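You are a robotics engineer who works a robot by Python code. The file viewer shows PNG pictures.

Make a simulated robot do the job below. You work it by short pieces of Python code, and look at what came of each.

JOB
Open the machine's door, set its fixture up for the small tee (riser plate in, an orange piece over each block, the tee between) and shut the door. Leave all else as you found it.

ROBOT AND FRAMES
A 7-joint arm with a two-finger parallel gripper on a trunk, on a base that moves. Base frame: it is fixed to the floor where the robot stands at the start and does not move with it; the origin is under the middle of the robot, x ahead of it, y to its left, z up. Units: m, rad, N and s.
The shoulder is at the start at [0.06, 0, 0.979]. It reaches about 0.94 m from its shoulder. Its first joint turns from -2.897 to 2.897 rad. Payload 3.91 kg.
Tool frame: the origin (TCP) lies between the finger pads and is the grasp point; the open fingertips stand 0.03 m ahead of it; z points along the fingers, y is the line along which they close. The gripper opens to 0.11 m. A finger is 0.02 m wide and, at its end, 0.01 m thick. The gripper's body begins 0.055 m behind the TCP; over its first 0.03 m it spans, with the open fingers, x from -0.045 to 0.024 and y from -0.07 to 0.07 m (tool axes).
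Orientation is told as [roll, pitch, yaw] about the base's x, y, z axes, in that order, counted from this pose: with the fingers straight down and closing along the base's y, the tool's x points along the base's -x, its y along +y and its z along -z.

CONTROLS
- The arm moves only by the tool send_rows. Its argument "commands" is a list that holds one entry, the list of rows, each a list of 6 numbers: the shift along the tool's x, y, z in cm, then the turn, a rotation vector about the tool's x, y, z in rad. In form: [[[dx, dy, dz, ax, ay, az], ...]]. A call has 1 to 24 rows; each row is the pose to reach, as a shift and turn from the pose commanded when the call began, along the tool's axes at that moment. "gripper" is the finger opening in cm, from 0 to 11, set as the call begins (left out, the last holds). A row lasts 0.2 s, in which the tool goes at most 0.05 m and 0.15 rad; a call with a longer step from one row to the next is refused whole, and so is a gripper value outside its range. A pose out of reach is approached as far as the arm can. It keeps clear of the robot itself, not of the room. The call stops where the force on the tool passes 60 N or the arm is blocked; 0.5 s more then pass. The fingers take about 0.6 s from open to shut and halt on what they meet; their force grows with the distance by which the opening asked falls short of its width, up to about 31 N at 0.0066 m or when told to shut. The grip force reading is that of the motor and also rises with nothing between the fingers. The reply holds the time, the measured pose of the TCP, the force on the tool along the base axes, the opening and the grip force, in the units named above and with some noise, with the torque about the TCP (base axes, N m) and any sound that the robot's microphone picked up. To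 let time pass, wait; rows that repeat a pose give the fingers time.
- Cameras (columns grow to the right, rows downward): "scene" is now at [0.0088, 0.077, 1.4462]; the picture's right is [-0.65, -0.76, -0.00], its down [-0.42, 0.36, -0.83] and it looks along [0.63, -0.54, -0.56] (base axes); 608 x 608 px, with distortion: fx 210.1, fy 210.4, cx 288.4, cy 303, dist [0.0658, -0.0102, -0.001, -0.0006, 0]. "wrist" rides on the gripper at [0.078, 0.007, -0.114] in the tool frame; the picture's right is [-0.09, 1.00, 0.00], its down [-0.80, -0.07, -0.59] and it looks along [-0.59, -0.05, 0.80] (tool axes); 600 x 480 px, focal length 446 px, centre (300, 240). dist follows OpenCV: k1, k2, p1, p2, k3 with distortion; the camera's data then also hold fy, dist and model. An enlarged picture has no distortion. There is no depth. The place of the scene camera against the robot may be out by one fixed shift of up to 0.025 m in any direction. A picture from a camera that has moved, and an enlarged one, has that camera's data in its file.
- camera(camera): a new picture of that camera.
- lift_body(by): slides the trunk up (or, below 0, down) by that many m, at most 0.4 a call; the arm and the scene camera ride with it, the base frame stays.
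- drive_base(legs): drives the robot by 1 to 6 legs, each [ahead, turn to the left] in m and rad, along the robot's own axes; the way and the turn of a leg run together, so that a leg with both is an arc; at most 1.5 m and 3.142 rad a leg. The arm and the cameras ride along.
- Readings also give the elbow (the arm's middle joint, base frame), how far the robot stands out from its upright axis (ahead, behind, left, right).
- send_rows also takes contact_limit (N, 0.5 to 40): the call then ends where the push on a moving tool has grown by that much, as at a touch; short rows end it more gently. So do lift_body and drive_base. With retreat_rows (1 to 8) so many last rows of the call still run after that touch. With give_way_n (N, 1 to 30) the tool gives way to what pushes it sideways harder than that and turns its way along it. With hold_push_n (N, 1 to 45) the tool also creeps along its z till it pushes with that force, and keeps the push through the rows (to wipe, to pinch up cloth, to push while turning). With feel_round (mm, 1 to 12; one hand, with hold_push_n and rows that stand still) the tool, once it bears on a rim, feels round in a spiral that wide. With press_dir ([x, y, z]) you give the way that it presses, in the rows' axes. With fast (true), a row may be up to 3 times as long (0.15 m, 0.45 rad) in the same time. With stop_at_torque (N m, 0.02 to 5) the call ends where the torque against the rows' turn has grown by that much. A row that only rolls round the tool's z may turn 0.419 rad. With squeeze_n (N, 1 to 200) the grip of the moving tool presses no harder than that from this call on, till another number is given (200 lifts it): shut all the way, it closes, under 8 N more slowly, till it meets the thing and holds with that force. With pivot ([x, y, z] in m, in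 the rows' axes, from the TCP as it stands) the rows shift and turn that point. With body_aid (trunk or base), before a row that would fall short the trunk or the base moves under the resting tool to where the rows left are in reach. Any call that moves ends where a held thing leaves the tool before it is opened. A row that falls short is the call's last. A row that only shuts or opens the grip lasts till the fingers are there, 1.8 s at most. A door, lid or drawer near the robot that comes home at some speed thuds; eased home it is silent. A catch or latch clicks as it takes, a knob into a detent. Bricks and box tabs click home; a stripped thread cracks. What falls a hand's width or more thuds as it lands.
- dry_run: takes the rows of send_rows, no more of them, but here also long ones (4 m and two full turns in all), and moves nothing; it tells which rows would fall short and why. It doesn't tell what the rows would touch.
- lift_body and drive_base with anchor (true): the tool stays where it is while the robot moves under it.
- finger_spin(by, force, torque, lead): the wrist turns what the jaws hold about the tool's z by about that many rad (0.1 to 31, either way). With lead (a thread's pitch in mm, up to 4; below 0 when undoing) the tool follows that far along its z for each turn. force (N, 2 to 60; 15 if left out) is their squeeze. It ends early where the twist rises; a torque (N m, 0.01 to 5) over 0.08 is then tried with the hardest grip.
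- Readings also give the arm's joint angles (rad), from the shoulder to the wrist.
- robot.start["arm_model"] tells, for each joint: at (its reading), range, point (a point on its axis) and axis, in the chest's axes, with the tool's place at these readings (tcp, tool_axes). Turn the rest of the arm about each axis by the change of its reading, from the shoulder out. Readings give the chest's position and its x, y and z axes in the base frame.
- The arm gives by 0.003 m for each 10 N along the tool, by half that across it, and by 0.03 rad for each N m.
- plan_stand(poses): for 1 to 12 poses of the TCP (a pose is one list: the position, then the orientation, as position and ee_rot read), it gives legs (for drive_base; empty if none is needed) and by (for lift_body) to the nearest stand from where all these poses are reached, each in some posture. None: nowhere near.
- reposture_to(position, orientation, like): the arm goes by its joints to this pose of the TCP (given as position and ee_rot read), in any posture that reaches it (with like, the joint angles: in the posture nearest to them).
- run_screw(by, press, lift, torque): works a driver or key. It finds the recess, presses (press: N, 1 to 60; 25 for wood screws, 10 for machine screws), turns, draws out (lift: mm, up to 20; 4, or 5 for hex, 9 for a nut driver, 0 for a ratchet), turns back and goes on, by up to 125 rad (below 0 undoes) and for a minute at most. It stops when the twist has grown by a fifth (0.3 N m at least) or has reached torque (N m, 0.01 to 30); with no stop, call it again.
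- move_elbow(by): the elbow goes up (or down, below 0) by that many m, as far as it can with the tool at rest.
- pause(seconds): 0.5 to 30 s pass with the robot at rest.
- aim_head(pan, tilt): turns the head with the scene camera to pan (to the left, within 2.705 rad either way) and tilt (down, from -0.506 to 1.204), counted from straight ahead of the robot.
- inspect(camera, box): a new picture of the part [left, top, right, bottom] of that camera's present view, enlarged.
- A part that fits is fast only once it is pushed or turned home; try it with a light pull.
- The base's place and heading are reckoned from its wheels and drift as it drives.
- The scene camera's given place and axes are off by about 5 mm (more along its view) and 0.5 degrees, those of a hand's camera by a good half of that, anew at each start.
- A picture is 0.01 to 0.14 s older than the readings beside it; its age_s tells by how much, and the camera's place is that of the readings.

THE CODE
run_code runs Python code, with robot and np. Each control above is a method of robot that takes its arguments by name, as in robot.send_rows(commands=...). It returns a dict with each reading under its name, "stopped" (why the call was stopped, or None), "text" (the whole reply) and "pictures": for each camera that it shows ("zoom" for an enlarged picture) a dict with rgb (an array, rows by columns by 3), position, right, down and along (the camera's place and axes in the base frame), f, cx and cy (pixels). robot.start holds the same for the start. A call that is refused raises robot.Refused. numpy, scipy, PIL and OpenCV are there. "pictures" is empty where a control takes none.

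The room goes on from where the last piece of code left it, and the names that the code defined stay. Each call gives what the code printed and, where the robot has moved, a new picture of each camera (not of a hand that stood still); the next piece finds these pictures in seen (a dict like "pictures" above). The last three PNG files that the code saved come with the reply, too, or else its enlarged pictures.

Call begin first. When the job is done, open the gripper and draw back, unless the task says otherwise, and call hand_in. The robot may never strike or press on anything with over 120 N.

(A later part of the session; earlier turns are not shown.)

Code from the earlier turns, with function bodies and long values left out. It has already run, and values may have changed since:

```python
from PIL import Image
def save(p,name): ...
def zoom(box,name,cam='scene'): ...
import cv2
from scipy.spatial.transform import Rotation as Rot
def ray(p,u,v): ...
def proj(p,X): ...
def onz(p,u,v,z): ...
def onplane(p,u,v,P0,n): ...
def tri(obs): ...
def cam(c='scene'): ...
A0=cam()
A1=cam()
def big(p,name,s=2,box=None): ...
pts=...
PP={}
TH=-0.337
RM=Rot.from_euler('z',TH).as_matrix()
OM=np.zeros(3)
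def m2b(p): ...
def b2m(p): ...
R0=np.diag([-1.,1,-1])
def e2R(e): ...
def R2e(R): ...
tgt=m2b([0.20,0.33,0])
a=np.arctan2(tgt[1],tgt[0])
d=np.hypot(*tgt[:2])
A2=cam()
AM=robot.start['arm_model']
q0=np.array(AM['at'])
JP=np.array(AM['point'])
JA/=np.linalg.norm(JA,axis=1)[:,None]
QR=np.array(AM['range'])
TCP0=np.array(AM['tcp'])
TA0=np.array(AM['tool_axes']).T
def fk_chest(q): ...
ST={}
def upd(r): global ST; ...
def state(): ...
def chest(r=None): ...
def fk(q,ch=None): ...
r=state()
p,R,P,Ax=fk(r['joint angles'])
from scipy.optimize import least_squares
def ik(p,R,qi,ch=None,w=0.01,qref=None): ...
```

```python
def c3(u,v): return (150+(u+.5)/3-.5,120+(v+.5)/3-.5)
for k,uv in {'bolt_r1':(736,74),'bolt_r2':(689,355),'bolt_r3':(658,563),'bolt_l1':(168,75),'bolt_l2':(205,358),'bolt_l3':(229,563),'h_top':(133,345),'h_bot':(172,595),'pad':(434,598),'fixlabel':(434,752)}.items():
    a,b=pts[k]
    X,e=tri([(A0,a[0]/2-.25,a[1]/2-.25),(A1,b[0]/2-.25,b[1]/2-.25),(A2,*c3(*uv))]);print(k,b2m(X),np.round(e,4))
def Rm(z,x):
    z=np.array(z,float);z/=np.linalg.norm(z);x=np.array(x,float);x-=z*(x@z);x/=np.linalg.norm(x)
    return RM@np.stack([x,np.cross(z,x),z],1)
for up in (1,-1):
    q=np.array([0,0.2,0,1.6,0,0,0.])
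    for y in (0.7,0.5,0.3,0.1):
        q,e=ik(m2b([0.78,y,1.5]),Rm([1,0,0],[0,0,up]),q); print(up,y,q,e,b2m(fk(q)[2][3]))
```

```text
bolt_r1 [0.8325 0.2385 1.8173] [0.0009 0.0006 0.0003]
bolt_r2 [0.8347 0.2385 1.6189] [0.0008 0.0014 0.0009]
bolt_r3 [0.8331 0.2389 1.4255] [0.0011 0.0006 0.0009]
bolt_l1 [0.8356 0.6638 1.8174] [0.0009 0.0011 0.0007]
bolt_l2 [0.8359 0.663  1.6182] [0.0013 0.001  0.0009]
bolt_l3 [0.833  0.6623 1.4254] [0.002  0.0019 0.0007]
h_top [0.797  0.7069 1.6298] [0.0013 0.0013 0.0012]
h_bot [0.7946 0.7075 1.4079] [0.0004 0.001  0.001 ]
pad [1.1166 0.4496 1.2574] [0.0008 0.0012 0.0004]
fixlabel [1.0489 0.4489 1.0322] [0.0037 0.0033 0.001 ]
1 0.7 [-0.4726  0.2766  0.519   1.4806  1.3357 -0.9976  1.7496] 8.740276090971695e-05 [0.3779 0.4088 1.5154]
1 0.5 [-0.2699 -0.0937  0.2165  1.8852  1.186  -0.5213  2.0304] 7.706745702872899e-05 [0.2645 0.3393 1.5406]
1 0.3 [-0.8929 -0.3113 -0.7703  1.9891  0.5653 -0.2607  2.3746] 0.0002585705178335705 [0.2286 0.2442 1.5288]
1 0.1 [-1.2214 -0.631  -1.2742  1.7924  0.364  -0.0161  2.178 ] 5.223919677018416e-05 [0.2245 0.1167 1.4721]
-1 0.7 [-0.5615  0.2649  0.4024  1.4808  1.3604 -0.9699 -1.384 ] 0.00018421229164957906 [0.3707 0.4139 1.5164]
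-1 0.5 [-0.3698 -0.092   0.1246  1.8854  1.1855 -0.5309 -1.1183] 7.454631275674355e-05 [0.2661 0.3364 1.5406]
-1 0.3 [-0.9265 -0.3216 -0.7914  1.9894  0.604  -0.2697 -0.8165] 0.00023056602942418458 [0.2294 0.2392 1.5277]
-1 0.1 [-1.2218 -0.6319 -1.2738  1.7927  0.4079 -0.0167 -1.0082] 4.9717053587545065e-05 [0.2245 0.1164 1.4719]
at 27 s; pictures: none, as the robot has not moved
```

```python
def pose(r=None):
    r=r or ST
    return np.array(r['position']),e2R(r['ee_rot'])
def rep(r=None):
    r=r or ST
    p,R=pose(r); Rl=RM.T@R
    print('t',r['clock'],'M',b2m(p),'z',Rl[:,2].round(3),'x',Rl[:,0].round(3),'F',(RM.T@np.array(r['contact_force'])).round(1),'T',(RM.T@np.array(r['ft_torque'])).round(2),'w',r['grip_width'],'gf',r['gripper_force'],'q',r['joint angles'],'stop',r['stopped'])
    for l in r['text'].split('\n'):
        if not l.startswith(('clock','position','ee_rot','contact_force','ft_torque','grip','joint','elbow','trunk','robot x','stands','chest','head')): print('   >',l)
def mkrows(p0,Rr0,wps,step=0.04,rstep=0.12,ease=True):
    rows=[];pa,Ra=p0,Rr0
    for (pb,Rb) in wps:
        rv=Rot.from_matrix(Ra.T@Rb).as_rotvec()
        n=max(1,int(np.ceil(max(np.linalg.norm(pb-pa)/step,np.linalg.norm(rv)/rstep))))
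        for i in range(1,n+1):
            s=i/n
            p=pa+(pb-pa)*s;R=Ra@Rot.from_rotvec(rv*s).as_matrix()
            rows.append((p,R))
        pa,Ra=pb,Rb
    return rows
def torows(p0,Rr0,ps):
    return [[float(x) for x in np.r_[Rr0.T@(p-p0)*100,Rot.from_matrix(Rr0.T@R).as_rotvec()]] for p,R in ps]
def go(pm,R=None,step=0.04,rstep=0.12,hold=0,quiet=False,**kw):
    p0,Rr0=pose()
    if R is None: R=Rr0
    ps=mkrows(p0,Rr0,[(m2b(pm),R)],step,rstep)
    ps+= [ps[-1]]*hold
    while ps:
        ch=ps[:24];ps=ps[24:]
        r=upd(robot.send_rows(commands=[torows(p0,Rr0,ch)],**kw))
        if r['stopped']: break
        p0,Rr0=ch[-1]
    if not quiet: rep(r)
    return r
def rel(dm,step=0.04,hold=0,quiet=False,**kw):
    p0,Rr0=pose()
    return go(b2m(p0)+np.array(dm,float),None,step=step,hold=hold,quiet=quiet,**kw)
def grip(cm,n=4,**kw):
    r=upd(robot.send_rows(commands=[[[0,0,0,0,0,0]]*n],gripper=cm,**kw)); rep(r); return r
def repost(pm,R,like):
    r=upd(robot.reposture_to(position=[float(x) for x in m2b(pm)],orientation=[float(x) for x in R2e(R)],like=[float(x) for x in like])); rep(r); return r
Rdoor=Rm([1,0,0],[0,0,1])
Rpre=Rm([1,-0.4,-0.3],[0,0,1])
q,e=ik(m2b([0.62,0.05,1.38]),Rpre,[0.6,0,0,1.8,0,0,2.5],qref=[0.6,0,0,1.8,0,0,2.5]);print(q,e)
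q,e=ik(m2b([0.62,0.05,1.38]),Rm([1,-0.4,-0.3],[0,0,-1]),[0.6,0,0,1.8,0,0,-1]);print(q,e)
for i in range(4): rep(state())
```

```text
[-0.2881 -0.5002 -0.8306  2.244   0.1031 -0.0303  2.663 ] 0.00014798250200212862
[-0.2955 -0.5041 -0.834   2.2443  0.2799 -0.0317 -0.6578] 0.00014811246813347246
t 27.1 M [ 0.1395 -0.0706  1.3132] z [ 0.002 -0.    -1.   ] x [-1.     0.008 -0.002] F [-0.1  0.5  0.1] T [-0.02 -0.02 -0.02] w 0.1096 gf 0.1 q [1.988, 0.086, 0.131, 1.646, -0.012, 1.408, -1.854] stop None
   > mean force: [-0.11, 0.26, -0.19]
t 27.6 M [ 0.1395 -0.0706  1.3132] z [ 0.002 -0.    -1.   ] x [-1.     0.008 -0.002] F [-0.1  0.6  0. ] T [ 0.01 -0.02  0.  ] w 0.1096 gf 0.1 q [1.988, 0.086, 0.131, 1.646, -0.012, 1.408, -1.854] stop None
   > mean force: [0.29, 0.22, -0.02]
t 28.1 M [ 0.1395 -0.0706  1.3132] z [ 0.002 -0.    -1.   ] x [-1.     0.008 -0.002] F [ 0.5 -0.2  0.5] T [ 0.   -0.03 -0.02] w 0.1096 gf 0.1 q [1.988, 0.086, 0.131, 1.646, -0.012, 1.408, -1.854] stop None
   > mean force: [-0.52, -0.09, 0.29]
t 28.6 M [ 0.1395 -0.0706  1.3132] z [ 0.002 -0.    -1.   ] x [-1.     0.008 -0.002] F [-0.6  0.8  0.4] T [-0.    0.01  0.01] w 0.1096 gf 0.0 q [1.988, 0.086, 0.131, 1.646, -0.012, 1.408, -1.854] stop None
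   > mean force: [-0.21, 0.03, -0.18]
at 29 s; pictures: scene, wrist
```

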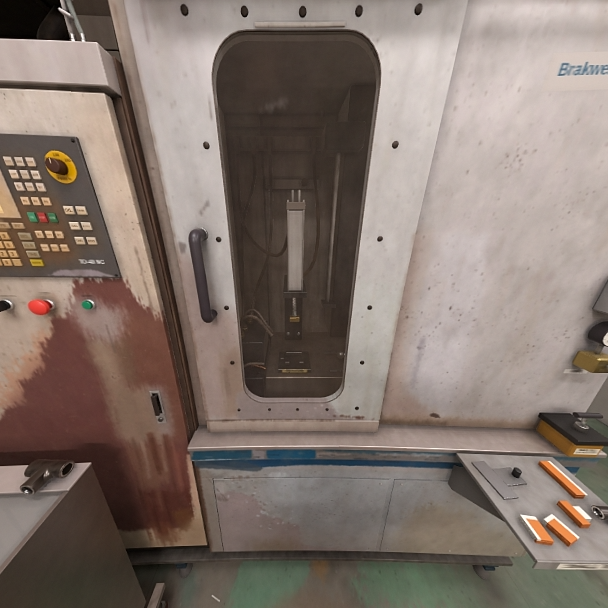

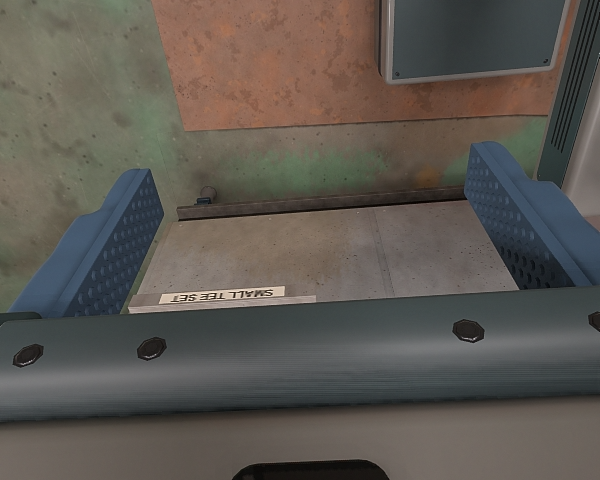

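```python
Rdoor=Rm([1,0,0],[0,0,-1])
r=go([0.40,-0.05,1.33],Rm([0.3,0,-1],[-1,0,0]))
r=go([0.64,0.25,1.38],Rm([1,0,-0.6],[0,0,-1]))
r=go([0.65,0.707,1.50],Rdoor)
```

```text
t 31.2 M [ 0.4015 -0.0505  1.3279] z [ 0.284 -0.001 -0.959] x [-0.959 -0.005 -0.284] F [ 1.1 -0.  -0.4] T [ 0.   -0.03  0.  ] w 0.1096 gf 0.1 q [1.656, -0.002, 0.295, 1.728, 0.288, 1.363, -1.424] stop None
t 33.7 M [0.641  0.2483 1.3794] z [ 0.857 -0.003 -0.515] x [-0.515  0.003 -0.857] F [ 0.2  0.2 -0.5] T [-0.01  0.01  0.02] w 0.1096 gf 0.1 q [1.426, -0.639, 0.586, 2.229, 1.326, 1.012, -1.328] stop None
t 36.6 M [0.6476 0.7087 1.5005] z [1.    0.    0.004] x [ 0.004 -0.003 -1.   ] F [-0.1 -0.7 -0.5] T [ 0.04  0.   -0.02] w 0.1096 gf 0.1 q [1.203, -1.302, 0.878, 1.712, 1.155, 0.607, -0.021] stop None
at 37 s; pictures: scene, wrist
```

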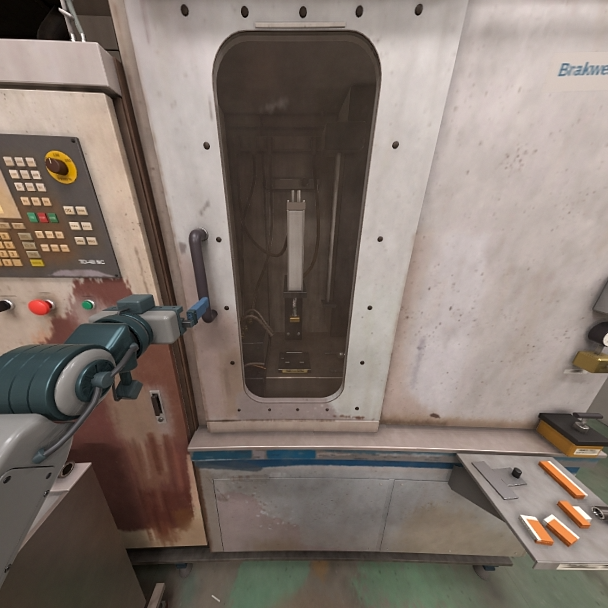

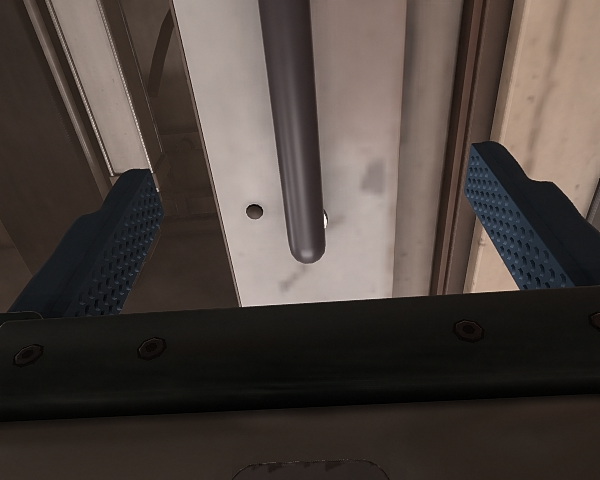

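```python
W0=seen['wrist']
print(b2m(ST['elbow']))
X,e=tri([(W0,254,212),(A2,*c3(205,358))]);print('bolt',b2m(X),e)
for uv in [(284,2),(297,130),(306,240)]:
    for xm in (0.78,0.79): print(uv,b2m(onplane(W0,*uv,m2b([xm,0,0]),RM[:,0])))
# bar width
for uv in [(259,2),(310,2),(274,130),(319,130)]:
    print(uv,b2m(onplane(W0,*uv,m2b([0.79,0,0]),RM[:,0])))
p0,Rr0=pose()
ps=[(m2b([0.785,y,1.5]),Rdoor) for y in np.linspace(0.707,0.05,10)]
print(robot.dry_run(commands=[torows(p0,Rr0,ps)])['text'])
```

```text
[0.1647 0.6767 1.2844]
bolt [0.8389 0.6632 1.6167] [0.0019361936710531249, 0.0019361936710531513]
(284, 2) [0.78   0.7055 1.4565]
(284, 2) [0.79  0.705 1.458]
(297, 130) [0.78   0.7058 1.5234]
(297, 130) [0.79   0.7054 1.5276]
(306, 240) [0.78   0.7047 1.6037]
(306, 240) [0.79   0.7043 1.6111]
(259, 2) [0.79   0.6922 1.4569]
(310, 2) [0.79   0.7183 1.4591]
(274, 130) [0.79   0.6915 1.5264]
(319, 130) [0.79   0.7187 1.5288]
every row is in reach
at 37 s; pictures: scene, wrist
```

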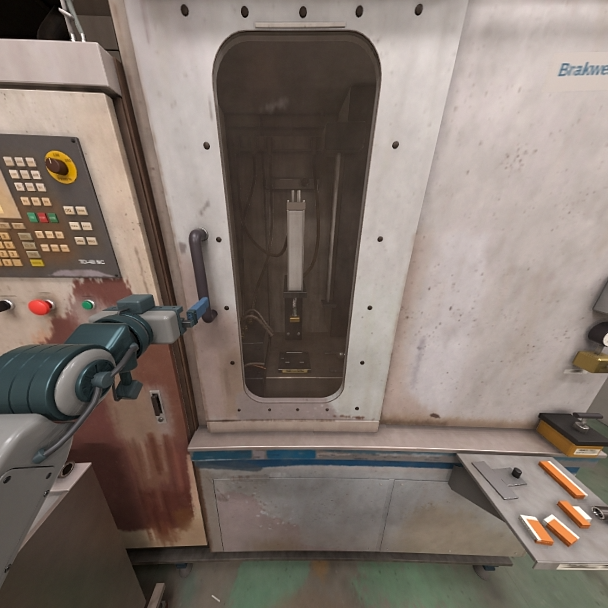

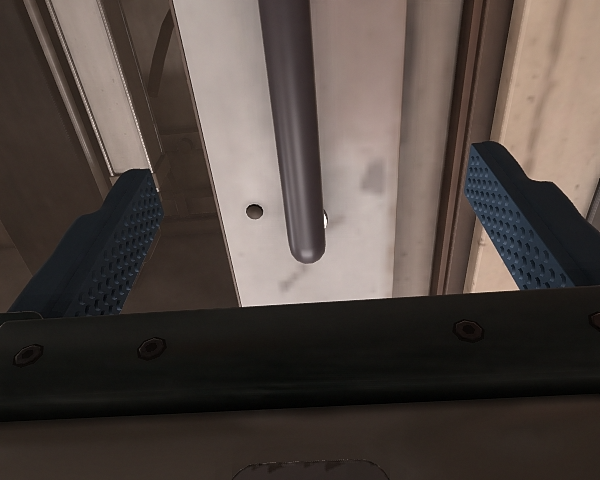

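```python
r=go([0.74,0.705,1.51],Rdoor,gripper=7)
r=go([0.787,0.705,1.51],Rdoor,step=0.01,contact_limit=10)
r=grip(0,5)
r=rel([0,-0.03,0],step=0.005,contact_limit=35)
```

```text
t 37.9 M [0.7415 0.7042 1.5091] z [ 1.    -0.003 -0.   ] x [-0.     0.002 -1.   ] F [ 0.3 -0.8  0.2] T [ 0.02  0.01 -0.03] w 0.0701 gf 0.2 q [1.398, -1.189, 1.021, 1.543, 1.196, 0.52, -0.044] stop None
t 40.2 M [0.7871 0.7052 1.5087] z [1.    0.003 0.   ] x [-0.     0.002 -1.   ] F [0.6 0.1 0.1] T [ 0.   -0.04 -0.02] w 0.0701 gf 0.1 q [1.515, -1.159, 1.084, 1.431, 1.22, 0.501, -0.038] stop None
t 41.8 M [0.7867 0.6983 1.5098] z [ 1.    -0.003 -0.001] x [-0.001  0.003 -1.   ] F [ 0.2 -8.6  0.2] T [-0.06  0.18 -0.15] w 0.027 gf 30.9 q [1.515, -1.157, 1.084, 1.438, 1.218, 0.499, -0.04] stop None
   > mean force: [-3.37, -6.07, -0.41]
t 43.3 M [0.7864 0.698  1.5096] z [1.    0.019 0.013] x [ 0.013 -0.002 -1.   ] F [ 5.7 17.9 15.4] T [ 0.3  -0.22  0.13] w 0.027 gf 31.1 q [1.464, -1.068, 1.14, 1.524, 1.278, 0.396, -0.201] stop None
at 43 s; pictures: scene, wrist
```

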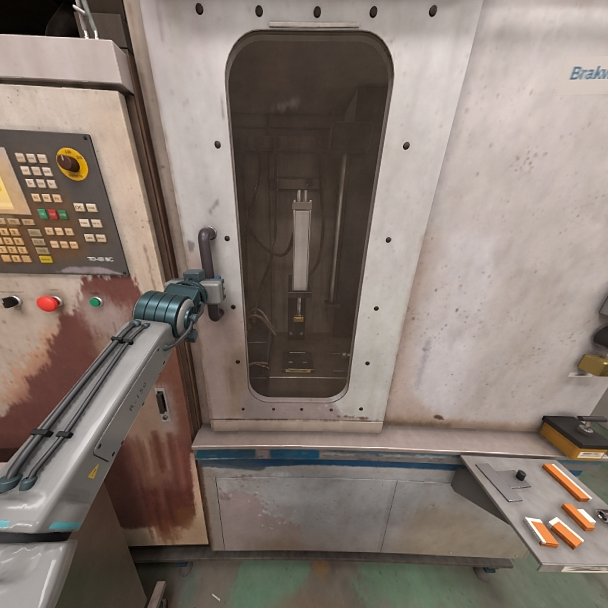

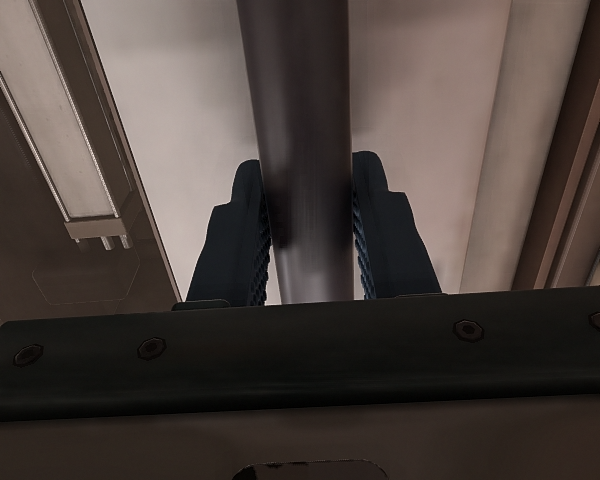

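```python
print(ST['text'])
r=state(); print(r['text'])
print(b2m(seen['scene']['position']), b2m(A2['position']), seen['scene']['along'],A2['along'],seen['scene']['right'],A2['right'])
print(b2m(fk(r['joint angles'])[0]))
```

```text
clock: 43.3
position: [0.973, 0.3987, 1.5096]
ee_rot: [-2.946, -1.558, 2.628]
contact_force: [11.3, 15.0, 15.4]
ft_torque: [0.21, -0.31, 0.13]
grip_width: 0.027
gripper_force: 31.1
joint angles: [1.464, -1.068, 1.14, 1.524, 1.278, 0.396, -0.201]
elbow: [0.4694, 0.5343, 1.3566]
joints allow a turn about the tool's z of: [3.142, -4.712]
trunk travel left (down, up): [-0.603, 0.007]
robot x, y, heading: [0.3004, 0.2433, -0.342]
stands out: [0.612, 0.251, 0.442, 0.258]
chest position: [0.3089, 0.2637, 1.1619]
chest axes: [[0.9427, -0.3336, 0.0001], [0.3336, 0.9426, -0.0173], [0.0056, 0.0164, 0.9999]]
head pan, tilt: [0.0, 0.353]
clock: 43.8
position: [0.9731, 0.3974, 1.5091]
ee_rot: [-3.013, -1.559, 2.692]
contact_force: [13.0, 17.6, 19.6]
mean force: [11.56, 16.97, 17.57]
ft_torque: [0.14, -0.25, 0.14]
grip_width: 0.0271
gripper_force: 30.9
joint angles: [1.44, -1.016, 1.155, 1.567, 1.306, 0.356, -0.279]
elbow: [0.4584, 0.526, 1.3715]
trunk travel left (down, up): [-0.603, 0.007]
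robot x, y, heading: [0.3004, 0.2433, -0.344]
stands out: [0.611, 0.251, 0.447, 0.259]
chest position: [0.3144, 0.279, 1.1645]
chest axes: [[0.9422, -0.335, 0.0003], [0.3349, 0.9418, -0.0303], [0.0098, 0.0287, 0.9995]]
head pan, tilt: [0.0, 0.353]
[0.2486 0.51   1.6525] [0.2491 0.4816 1.6534] [ 0.8829 -0.319  -0.3445] [ 0.8841 -0.3155 -0.3446] [-0.3338 -0.9425  0.0173] [-0.3361 -0.9418  0.    ]
[0.7867 0.6966 1.5087]
at 44 s; pictures: scene, wrist
```

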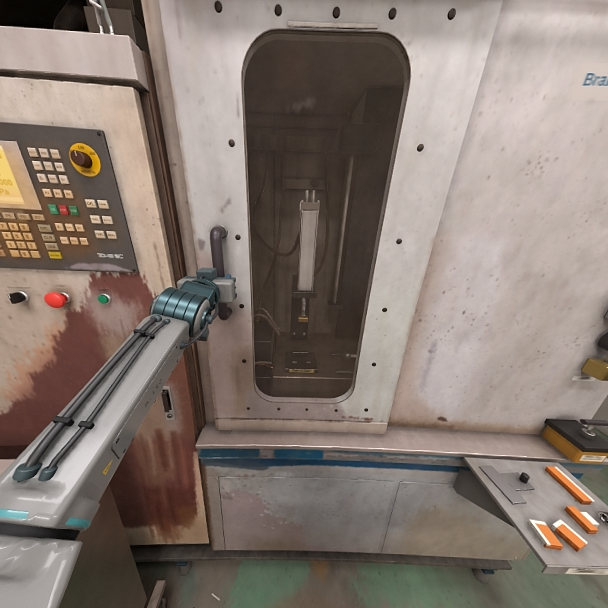

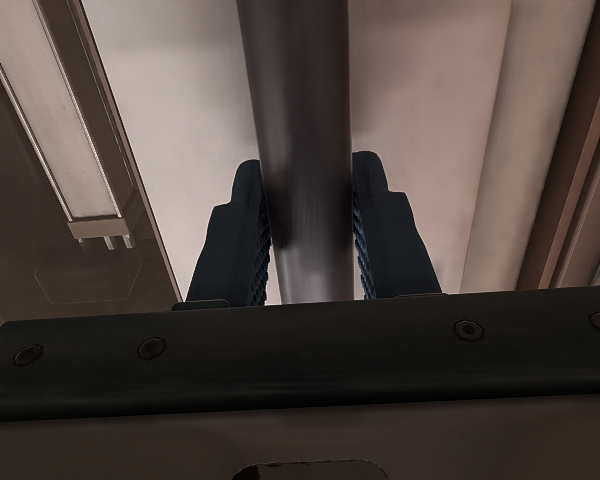

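```python
rows=[[0,y,0,0,0,0] for y in (1.0,1.8,2.4,2.8,3.0,3.1,3.1,3.1)]
r=upd(robot.send_rows(commands=[rows])); print(r['text'])
r=state(); print(r['text'])
```

```text
clock: 46.6
position: [0.9732, 0.3976, 1.509]
ee_rot: [0.354, -1.564, -0.704]
contact_force: [-6.0, -14.2, -0.9]
mean force: [-7.08, -16.39, -0.8]
ft_torque: [-0.24, 0.04, -0.19]
grip_width: 0.027
gripper_force: 31.4
joint angles: [1.52, -1.168, 1.07, 1.433, 1.21, 0.518, -0.021]
elbow: [0.4914, 0.5446, 1.3198]
joints allow a turn about the tool's z of: [3.142, -4.712]
trunk travel left (down, up): [-0.603, 0.007]
robot x, y, heading: [0.3004, 0.2433, -0.346]
stands out: [0.61, 0.25, 0.439, 0.258]
chest position: [0.3025, 0.243, 1.1598]
chest axes: [[0.9417, -0.3363, -0.0002], [0.3363, 0.9417, 0.0021], [-0.0005, -0.0021, 1.0]]
head pan, tilt: [0.0, 0.353]
clock: 47.1
position: [0.9732, 0.3977, 1.509]
ee_rot: [0.316, -1.566, -0.665]
contact_force: [-6.6, -13.3, -0.8]
mean force: [-7.32, -13.58, 0.08]
ft_torque: [0.01, 0.12, -0.35]
grip_width: 0.027
gripper_force: 30.6
joint angles: [1.52, -1.164, 1.073, 1.435, 1.211, 0.515, -0.028]
elbow: [0.4906, 0.5414, 1.3234]
trunk travel left (down, up): [-0.603, 0.007]
robot x, y, heading: [0.3003, 0.2433, -0.344]
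stands out: [0.61, 0.25, 0.438, 0.258]
chest position: [0.3023, 0.2433, 1.1597]
chest axes: [[0.9421, -0.3354, 0.0], [0.3354, 0.9421, 0.0019], [-0.0007, -0.0018, 1.0]]
head pan, tilt: [0.0, 0.353]
at 47 s; pictures: scene, wrist
```

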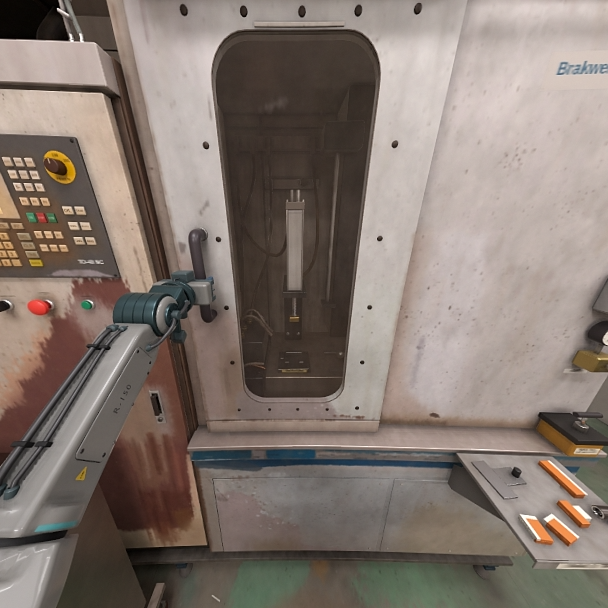

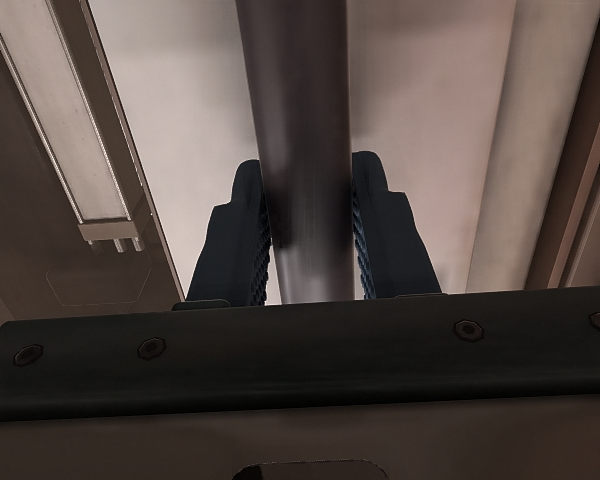

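```python
r=grip(7,4)
r=go([0.62,0.70,1.48],Rdoor,step=0.03)
print(r['chest axes'],r['robot x, y, heading'])
robot.aim_head(pan=0.7,tilt=0.3)
B0=cam()
print(proj(B0,m2b([0.83,1.2,1.445])))
```

```text
t 49.8 M [0.7855 0.6974 1.5107] z [ 1.    -0.012 -0.007] x [-0.007  0.001 -1.   ] F [ 0.3  0.  -0.4] T [-0.01 -0.   -0.01] w 0.0697 gf 0.0 q [1.52, -1.155, 1.075, 1.435, 1.208, 0.515, -0.031] stop None
   > mean force: [-0.29, -0.17, -0.88]
t 52.0 M [0.6201 0.7041 1.478 ] z [1.    0.019 0.006] x [ 0.006  0.    -1.   ] F [0.5 0.2 0.6] T [-0.02  0.    0.01] w 0.0697 gf 0.1 q [1.185, -1.417, 0.799, 1.815, 1.297, 0.682, -0.112] stop None
[[0.9424, -0.3344, 0.0], [0.3344, 0.9424, -0.0005], [0.0002, 0.0005, 1.0]] [0.3004, 0.2433, -0.342]
[[265.1237 290.1571]]
at 53 s; pictures: scene, wrist
```

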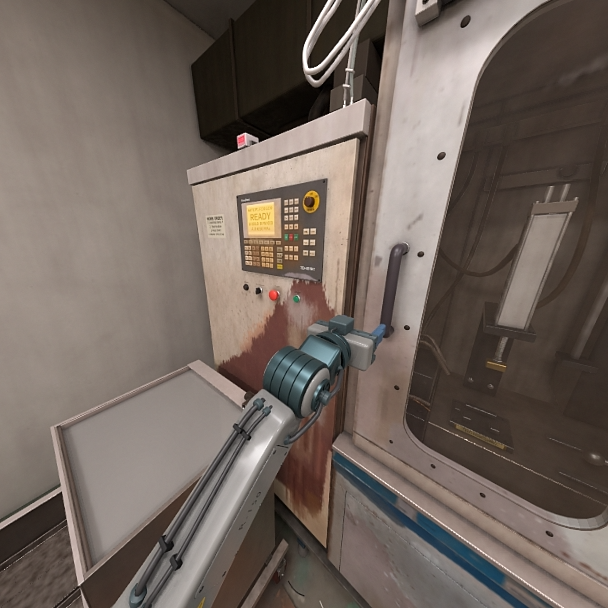

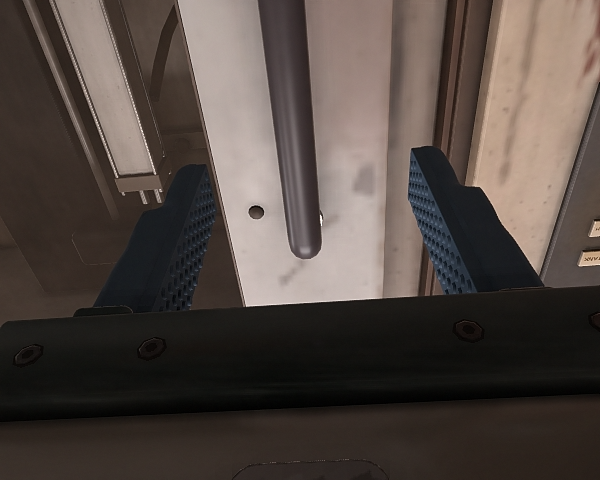

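```python
zs=zoom([240,272,285,317],'a.png')
X,e=tri([(A0,194/2-.25,457/2-.25),(A1,220/2-.25,538/2-.25),(B0,258,291)]);print('sel',b2m(X),e)
def basepose():
    x,y,h=ST['robot x, y, heading']; return b2m([x,y,0])[:2],h-TH
def drive_to(xy,h,back=False):
    p,h0=basepose(); d=np.array(xy)-p; a=np.arctan2(d[1],d[0]); L=np.linalg.norm(d)
    wrap=lambda x:(x+np.pi)%(2*np.pi)-np.pi
    if back: a=wrap(a+np.pi); L=-L
    legs=[[0,float(wrap(a-h0))],[float(L),0],[0,float(wrap(h-a))]]
    legs=[l for l in legs if abs(l[0])+abs(l[1])>0.004]
    print(legs)
    r=upd(robot.drive_base(legs=legs)); rep(r); print(basepose()); return r
state()
drive_to([0.33,0.62],0.8)
robot.aim_head(pan=0.0,tilt=0.3)
```

```text
sel [0.7956 1.2067 1.4472] [0.00021369498072519857, 0.0006321347916086394, 0.0004228051734641395]
[[0, 1.164513464987981], [0.31753565652521304, 0], [0, -0.35951346498798076]]
t 60.3 M [0.3452 1.1763 1.479 ] z [0.689 0.725 0.008] x [ 0.006  0.005 -1.   ] F [-0.1 -0.  -0.8] T [ 0.02 -0.    0.01] w 0.0697 gf 0.1 q [1.196, -1.424, 0.787, 1.806, 1.295, 0.698, -0.105] stop None
(array([0.3228, 0.6176]), 0.801)
at 62 s; pictures: scene, wrist, a.png
```

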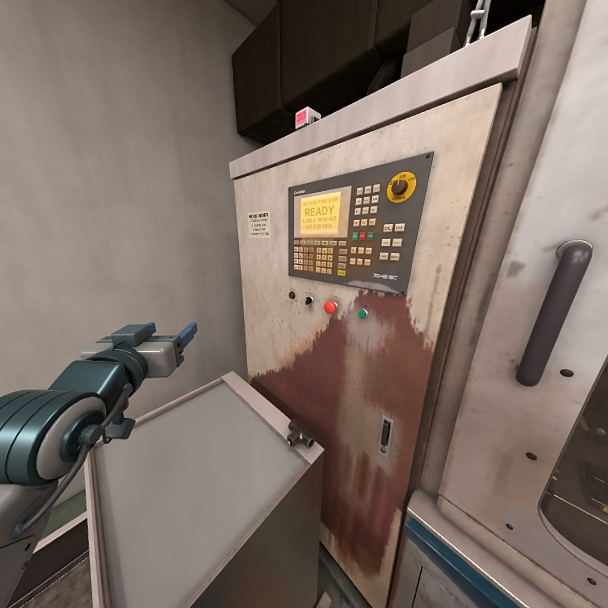

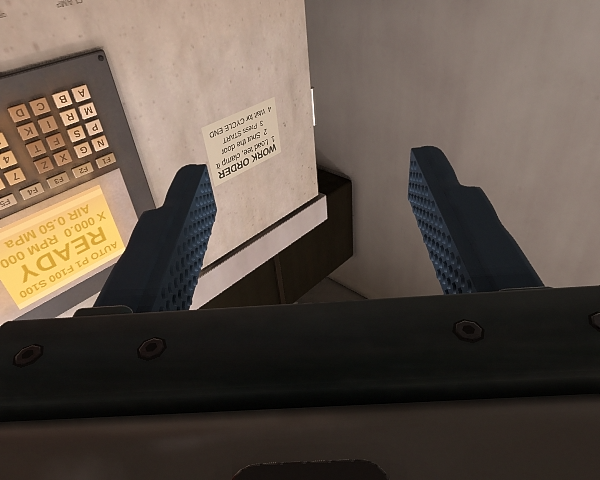

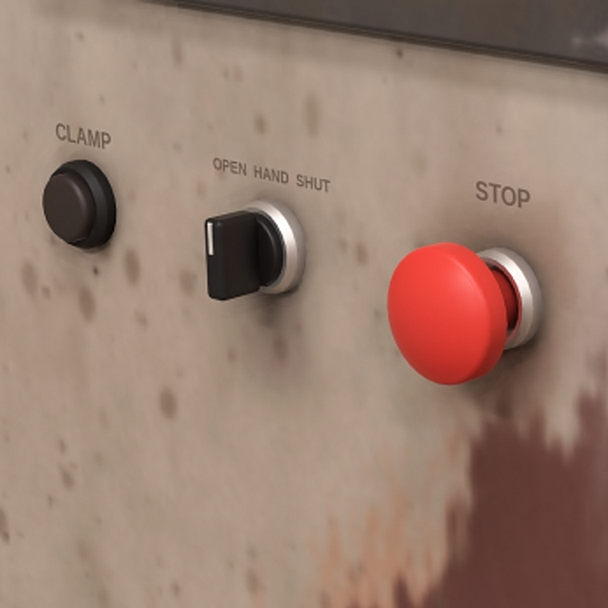

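```python
state()
q,e=ik(m2b([0.62,1.205,1.445]),Rdoor,[0,0.3,0,1.5,1.3,1,-1]);print(q,e,b2m(fk(q)[2][3]))
q2,e=ik(m2b([0.785,1.205,1.445]),Rdoor,q);print(q2,e,b2m(fk(q2)[2][3]))
q3,e=ik(m2b([0.62,1.205,1.445]),Rdoor,ST['joint angles']);print(q3,e,b2m(fk(q3)[2][3]))
```

```text
[-0.7704  0.4399 -0.1268  1.351   1.5986 -1.4464 -1.3522] 0.00011309104240340474 [0.3727 0.8578 1.4834]
[-0.5016  0.5565 -0.1751  1.1675  1.5972 -1.1436 -1.4105] 2.1746372947884074e-05 [0.436  0.8842 1.4586]
[ 1.8851 -1.4361  0.9187  1.3519  0.672   0.8985  0.6639] 0.00010564131565015822 [0.2201 1.0064 1.2293]
at 62 s; pictures: scene, wrist
```

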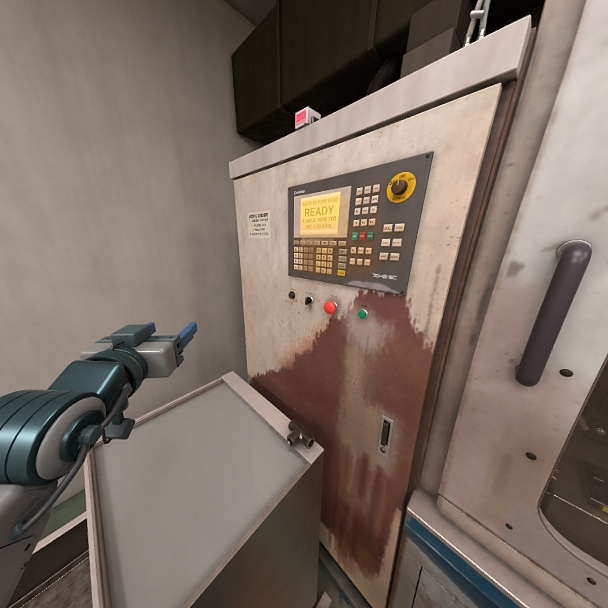

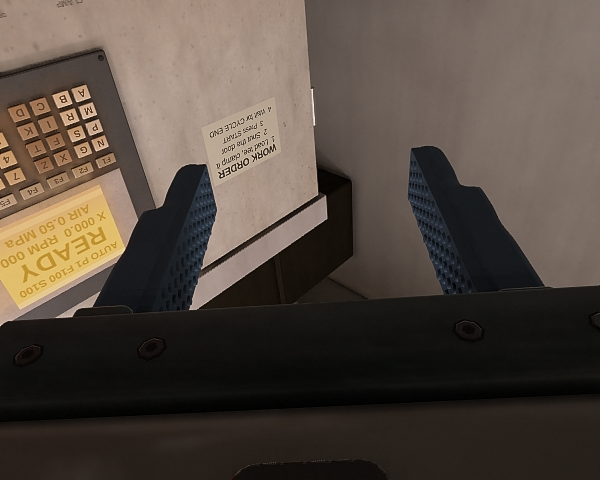

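```python
Rt=Rm([1,0.7,-0.2],[0,0,-1])
q,e=ik(m2b([0.50,1.20,1.42]),Rt,[-0.77,0.3,-0.1,1.5,1.5,-1.0,-1.35]);print(q,e,b2m(fk(q)[2][3]))
r=repost([0.50,1.20,1.42],Rt,q)
r=go([0.68,1.205,1.43],Rdoor,gripper=4)
```

```text
[-0.8619  0.111  -0.0127  1.7846  1.5644 -1.016  -1.288 ] 1.746797848343825e-05 [0.3611 0.7414 1.5291]
t 69.0 M [0.5005 1.2    1.4213] z [ 0.807  0.567 -0.165] x [-0.135 -0.095 -0.986] F [ 0.   0.  -0.1] T [ 0.   -0.03  0.06] w 0.0697 gf 0.0 q [-0.852, 0.11, -0.003, 1.794, 1.562, -1.012, -1.281] stop None
t 70.7 M [0.6781 1.2046 1.4289] z [1.    0.003 0.006] x [ 0.006  0.005 -1.   ] F [ 0.6  0.2 -0.3] T [ 0.01  0.   -0.05] w 0.0405 gf 0.1 q [-0.688, 0.469, -0.161, 1.363, 1.576, -1.332, -1.3] stop None
at 71 s; pictures: scene, wrist
```

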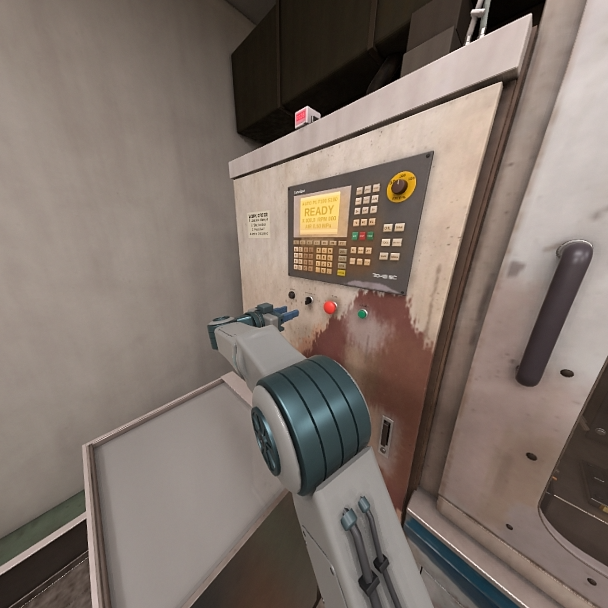

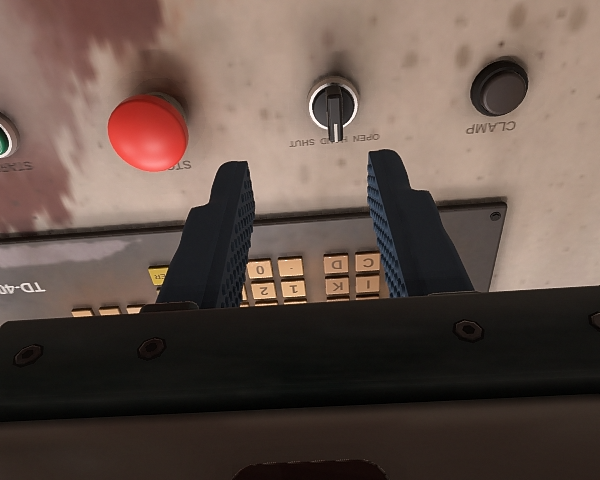

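```python
CAL=[]
def snap(lst=None):
    r=robot.camera(camera='wrist'); p=r['pictures']['wrist']; p=dict(p); p['tcp']=np.array(r['position']); p['R']=e2R(r['ee_rot']); p['w']=r['grip_width']; p['q']=r['joint angles']
    if lst is not None: lst.append(p)
    return p
snap(CAL)
def rotm(ax,a): return RM@Rot.from_euler(ax,a).as_matrix()@RM.T
views=[([0.68,1.205,1.50],Rdoor),
([0.66,1.16,1.52],rotm('x',0.7)@Rdoor),
([0.66,1.12,1.50],rotm('z',0.45)@Rdoor),
([0.66,1.18,1.56],rotm('y',0.4)@Rdoor),
([0.66,1.22,1.52],rotm('x',-0.8)@rotm('y',0.2)@Rdoor),
([0.68,1.22,1.50],rotm('z',-0.25)@Rdoor),
([0.72,1.205,1.44],Rdoor)]
for pm,R in views:
    r=go(pm,R,hold=2); state(); snap(CAL)
print(CAL[0].keys())
im=np.vstack([np.hstack([CAL[i]['rgb'][:330] for i in (0,1)]),np.hstack([CAL[i]['rgb'][:330] for i in (2,3)]),np.hstack([CAL[i]['rgb'][:330] for i in (4,5)]),np.hstack([CAL[i]['rgb'][:330] for i in (6,7)])])
Image.fromarray(im).save('a.png')
```

```text
Traceback (most recent call last):
  File "code21", line 7, in <module>
    snap(CAL)
    ~~~~^^^^^
  File "code21", line 4, in snap
    r=robot.camera(camera='wrist'); p=r['pictures']['wrist']; p=dict(p); p['tcp']=np.array(r['position']); p['R']=e2R(r['ee_rot']); p['w']=r['grip_width']; p['q']=r['joint angles']
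                                                                                           ~^^^^^^^^^^^^
KeyError: 'position'
at 71 s; pictures: none, as the robot has not moved
```

```python
def snap(lst=None):
    r=state(); p=dict(robot.camera(camera='wrist')['pictures']['wrist']); p['tcp']=np.array(r['position']); p['R']=e2R(r['ee_rot']); p['w']=r['grip_width']; p['q']=r['joint angles']
    if lst is not None: lst.append(p)
    return p
CAL=[]
snap(CAL)
def rotm(ax,a): return RM@Rot.from_euler(ax,a).as_matrix()@RM.T
views=[([0.68,1.205,1.50],Rdoor),
([0.66,1.16,1.52],rotm('x',0.7)@Rdoor),
([0.66,1.12,1.50],rotm('z',0.45)@Rdoor),
([0.66,1.18,1.56],rotm('y',0.4)@Rdoor),
([0.66,1.22,1.52],rotm('x',-0.8)@rotm('y',0.2)@Rdoor),
([0.68,1.22,1.50],rotm('z',-0.25)@Rdoor),
([0.72,1.205,1.44],Rdoor)]
for pm,R in views:
    r=go(pm,R,hold=2); snap(CAL)
print(CAL[0].keys())
def sheet(ps,name,h=330,n=2):
    ims=[p['rgb'][:h] for p in ps]
    while len(ims)%n: ims.append(ims[0]*0)
    Image.fromarray(np.vstack([np.hstack(ims[i:i+n]) for i in range(0,len(ims),n)])).save(name)
sheet(CAL,'a.png')
for p in CAL: print(p['R'].T@(p['position']-p['tcp']),p['R'].T@p['along'],p['R'].T@p['right'],p['f'])
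```

```text
t 72.1 M [0.6788 1.2045 1.5005] z [ 1.    -0.004 -0.005] x [-0.005  0.001 -1.   ] F [ 0.2 -0.2 -0.3] T [-0.02  0.    0.  ] w 0.0405 gf 0.0 q [-0.665, 0.464, -0.143, 1.162, 1.627, -1.339, -1.518] stop None
   > mean force: [-0.09, 0.09, 0.72]
t 74.5 M [0.6629 1.1597 1.5212] z [1.    0.003 0.004] x [ 0.001  0.639 -0.769] F [-0.6 -0.1  0. ] T [0.02 0.01 0.  ] w 0.0405 gf 0.1 q [-0.693, 0.318, -0.14, 1.328, 1.595, -1.354, -0.799] stop None
   > mean force: [-0.16, -0.05, -0.26]
t 76.9 M [0.6599 1.1213 1.4991] z [0.9   0.436 0.004] x [ 0.001  0.009 -1.   ] F [-0.4  0.2 -0.7] T [-0.01 -0.    0.02] w 0.0405 gf 0.1 q [-0.641, -0.009, -0.152, 1.805, 1.365, -0.862, -1.258] stop None
   > mean force: [-0.26, 0.22, 0.22]
t 79.5 M [0.6597 1.181  1.5584] z [ 0.92  -0.004 -0.393] x [-0.393 -0.003 -0.92 ] F [ 0.6 -0.1  0.5] T [-0.   -0.02 -0.04] w 0.0405 gf 0.0 q [-0.614, 0.513, -0.094, 0.67, 2.073, -1.538, -2.016] stop None
   > mean force: [-0.32, -0.11, 0.28]
t 82.1 M [0.6605 1.2194 1.5218] z [ 0.979 -0.146 -0.14 ] x [-0.202 -0.705 -0.68 ] F [-0.1  0.7 -0.5] T [0.   0.02 0.01] w 0.0405 gf 0.2 q [-0.702, 0.651, -0.213, 0.717, 1.854, -1.538, -2.602] stop None
   > mean force: [-0.04, 0.03, 0.13]
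t 84.6 M [0.68   1.2193 1.4997] z [ 0.969 -0.246  0.006] x [ 0.005 -0.002 -1.   ] F [ 0.  -1.  -0.7] T [-0.01 -0.03 -0.05] w 0.0405 gf 0.2 q [-0.705, 0.71, -0.291, 0.775, 1.758, -1.55, -1.677] stop None
   > mean force: [-0.22, -0.05, 0.65]
t 86.4 M [0.7207 1.2041 1.4394] z [1.    0.001 0.002] x [ 0.002  0.004 -1.   ] F [ 0.6  0.2 -0.4] T [ 0.01 -0.03 -0.01] w 0.0405 gf 0.0 q [-0.707, 0.506, -0.314, 1.293, 1.642, -1.206, -1.344] stop None
   > mean force: [0.24, 0.05, 0.01]
dict_keys(['position', 'right', 'down', 'along', 'f', 'cx', 'cy', 'age_s', 'rgb', 'tcp', 'R', 'w', 'q'])
[ 0.0776  0.0086 -0.1145] [-0.5951 -0.0536  0.802 ] [-0.0876  0.9962  0.0015] 446.1
[ 0.0774  0.0089 -0.113 ] [-0.594  -0.0523  0.8027] [-0.0885  0.9961 -0.0006] 446.1
[ 0.0798  0.008  -0.1137] [-0.5925 -0.052   0.8039] [-0.0865  0.9963  0.0008] 446.1
[ 0.0783  0.0062 -0.1153] [-0.5922 -0.0525  0.8041] [-0.0882  0.9961 -0.    ] 446.1
[ 0.0787  0.0074 -0.1138] [-0.5933 -0.052   0.8033] [-0.0867  0.9962  0.0003] 446.1
[ 0.0786  0.0081 -0.1147] [-0.5926 -0.0523  0.8037] [-0.0899  0.9959 -0.0015] 446.1
[ 0.08    0.0072 -0.1148] [-0.5915 -0.0551  0.8044] [-0.0886  0.9961  0.0032] 446.1
[ 0.079   0.0077 -0.1153] [-0.5926 -0.0542  0.8036] [-0.0884  0.9961  0.0019] 446.1
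at 87 s; pictures: scene, wrist, a.png
```

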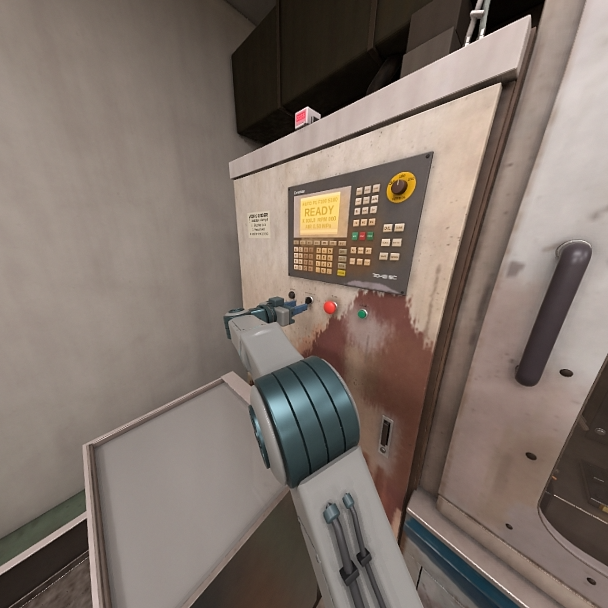

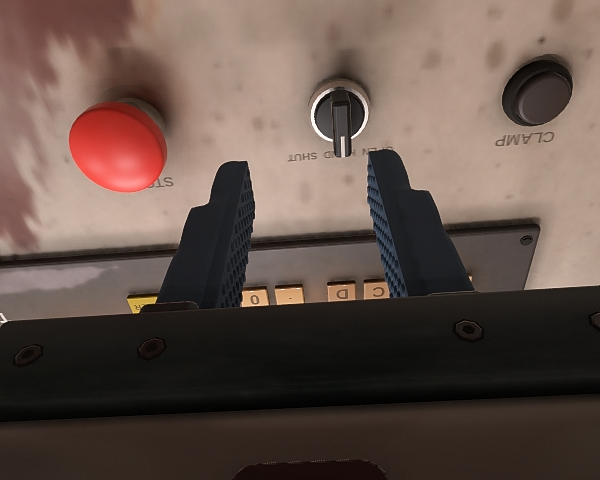

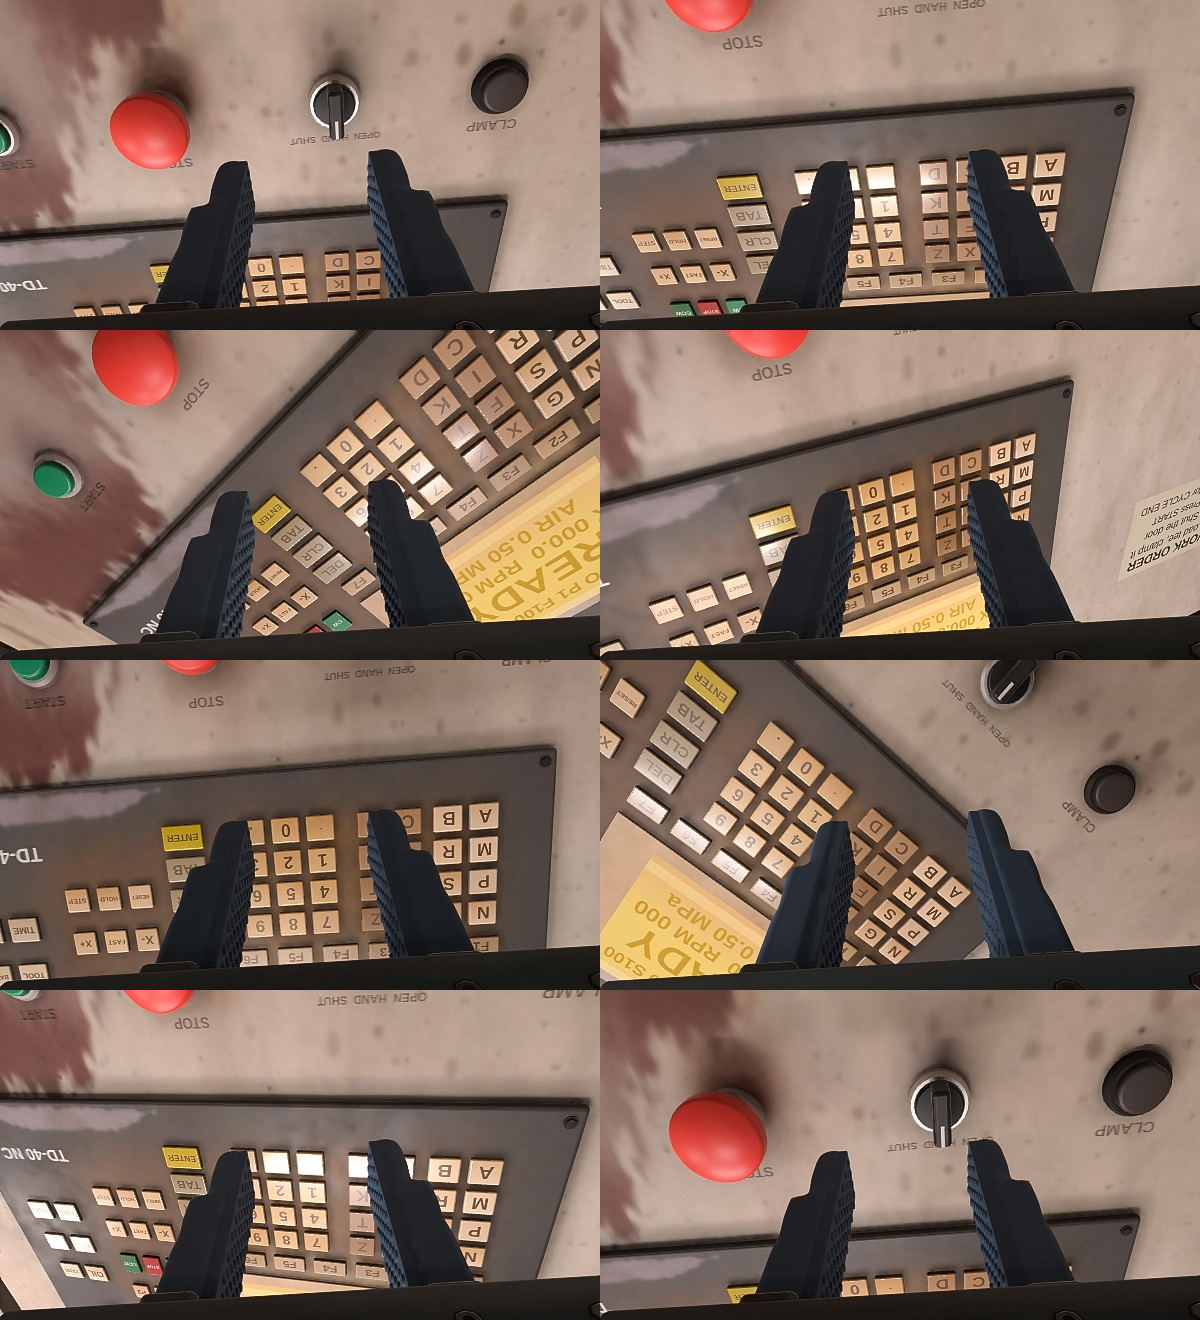

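```python
def camR(p): return np.stack([p['right'],p['down'],p['along']],1)
def fingermask(p):
    m=np.full((480,600),255,np.uint8)
    cv2.fillPoly(m,[np.array([[0,310],[600,275],[600,480],[0,480]])],0)
    cv2.fillPoly(m,[np.array([[215,152],[256,152],[262,215],[252,315],[135,315],[180,205]])],0)
    cv2.fillPoly(m,[np.array([[360,142],[405,142],[440,185],[485,300],[382,300],[360,200]])],0)
    return m
def rectify(p,P0,e1,e2,W,H,res,mask=None):
    jj,ii=np.meshgrid(np.arange(W),np.arange(H))
    X=P0+jj[...,None]*res*e1+ii[...,None]*res*e2
    uv=proj(p,X.reshape(-1,3)).reshape(H,W,2).astype(np.float32)
    im=cv2.remap(p['rgb'],uv[...,0],uv[...,1],cv2.INTER_CUBIC)
    m=None if mask is None else cv2.remap(mask,uv[...,0],uv[...,1],cv2.INTER_NEAREST)
    return im,m
sift=cv2.SIFT_create(contrastThreshold=0.015)
P0=m2b([0.825,1.40,1.72]);e1=-RM[:,1];e2=np.array([0,0,-1.]);res=0.0005
FE=[]
for p in CAL:
    im,m=rectify(p,P0,e1,e2,900,700,res,fingermask(p))
    m=cv2.erode(m,np.ones((15,15),np.uint8))
    k,d=sift.detectAndCompute(cv2.cvtColor(im,cv2.COLOR_RGB2GRAY),m)
    xy=np.array([a.pt for a in k]); sz=np.array([a.size for a in k])
    uv=proj(p,P0+xy[:,:1]*res*e1+xy[:,1:]*res*e2)
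    FE.append((xy,d,uv,sz))
pairs=[]
for i in range(len(CAL)):
    for j in range(i+1,len(CAL)):
        D=np.linalg.norm(FE[i][1][:,None]-FE[j][1][None],axis=2)
        G=np.linalg.norm(FE[i][0][:,None]-FE[j][0][None],axis=2)
        D[G>22]=1e4
        n=0
        for a in range(len(D)):
            b=D[a].argmin()
            if D[a,b]<200 and D[:,b].argmin()==a and FE[i][3][a]<14:
                pairs.append((i,j,*FE[i][2][a],*FE[j][2][b]));n+=1
pairs=np.array(pairs);print(len(pairs))
NOMt=np.mean([p['R'].T@(p['position']-p['tcp']) for p in CAL],0)
NOMR=Rot.from_matrix([p['R'].T@camR(p) for p in CAL]).mean().as_matrix()
def solve(CAL,pairs,mode):
    I=pairs[:,0].astype(int);J=pairs[:,1].astype(int)
    if mode=='cam': Rs=np.array([camR(p) for p in CAL]);ts=np.array([p['position'] for p in CAL])
    else: Rs=np.array([p['R']@NOMR for p in CAL]);ts=np.array([p['tcp']+p['R']@NOMt for p in CAL])
    def f(x):
        R=Rs@Rot.from_rotvec(x[:3]).as_matrix();t=ts+Rs@x[3:6]
        F=446.1
        a=np.c_[(pairs[:,2]-300+x[6])/F,(pairs[:,3]-240+x[6])/F,np.ones(len(I))];b=np.c_[(pairs[:,4]-300+x[6])/F,(pairs[:,5]-240+x[6])/F,np.ones(len(I))]
        a=np.einsum('nij,nj->ni',R[I],a);b=np.einsum('nij,nj->ni',R[J],b)
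        n=np.cross(a,b);n/=np.linalg.norm(n,axis=1)[:,None]
        return np.r_[np.einsum('ni,ni->n',t[I]-t[J],n)*1000,x[:3]/0.005*0.1,x[3:6]/0.003*.1,x[6]*100]
    s=least_squares(f,np.zeros(7),loss='soft_l1',f_scale=0.15,x_scale=[.005]*3+[.003]*3+[1])
    print(mode,s.x,np.median(abs(f(np.zeros(7)))),np.median(abs(s.fun)))
    return s.x
xc=solve(CAL,pairs,'cam');xt=solve(CAL,pairs,'tcp')
```

```text
2801
cam [ 0.0043 -0.0009 -0.0001 -0.0039 -0.0012  0.0058 -0.    ] 1.326316598822694 0.8800713573974654
tcp [ 0.0014  0.0006 -0.0109 -0.0028 -0.0019  0.0046  0.0002] 1.0737958728850305 0.6574847653376203
at 87 s; pictures: none, as the robot has not moved
```

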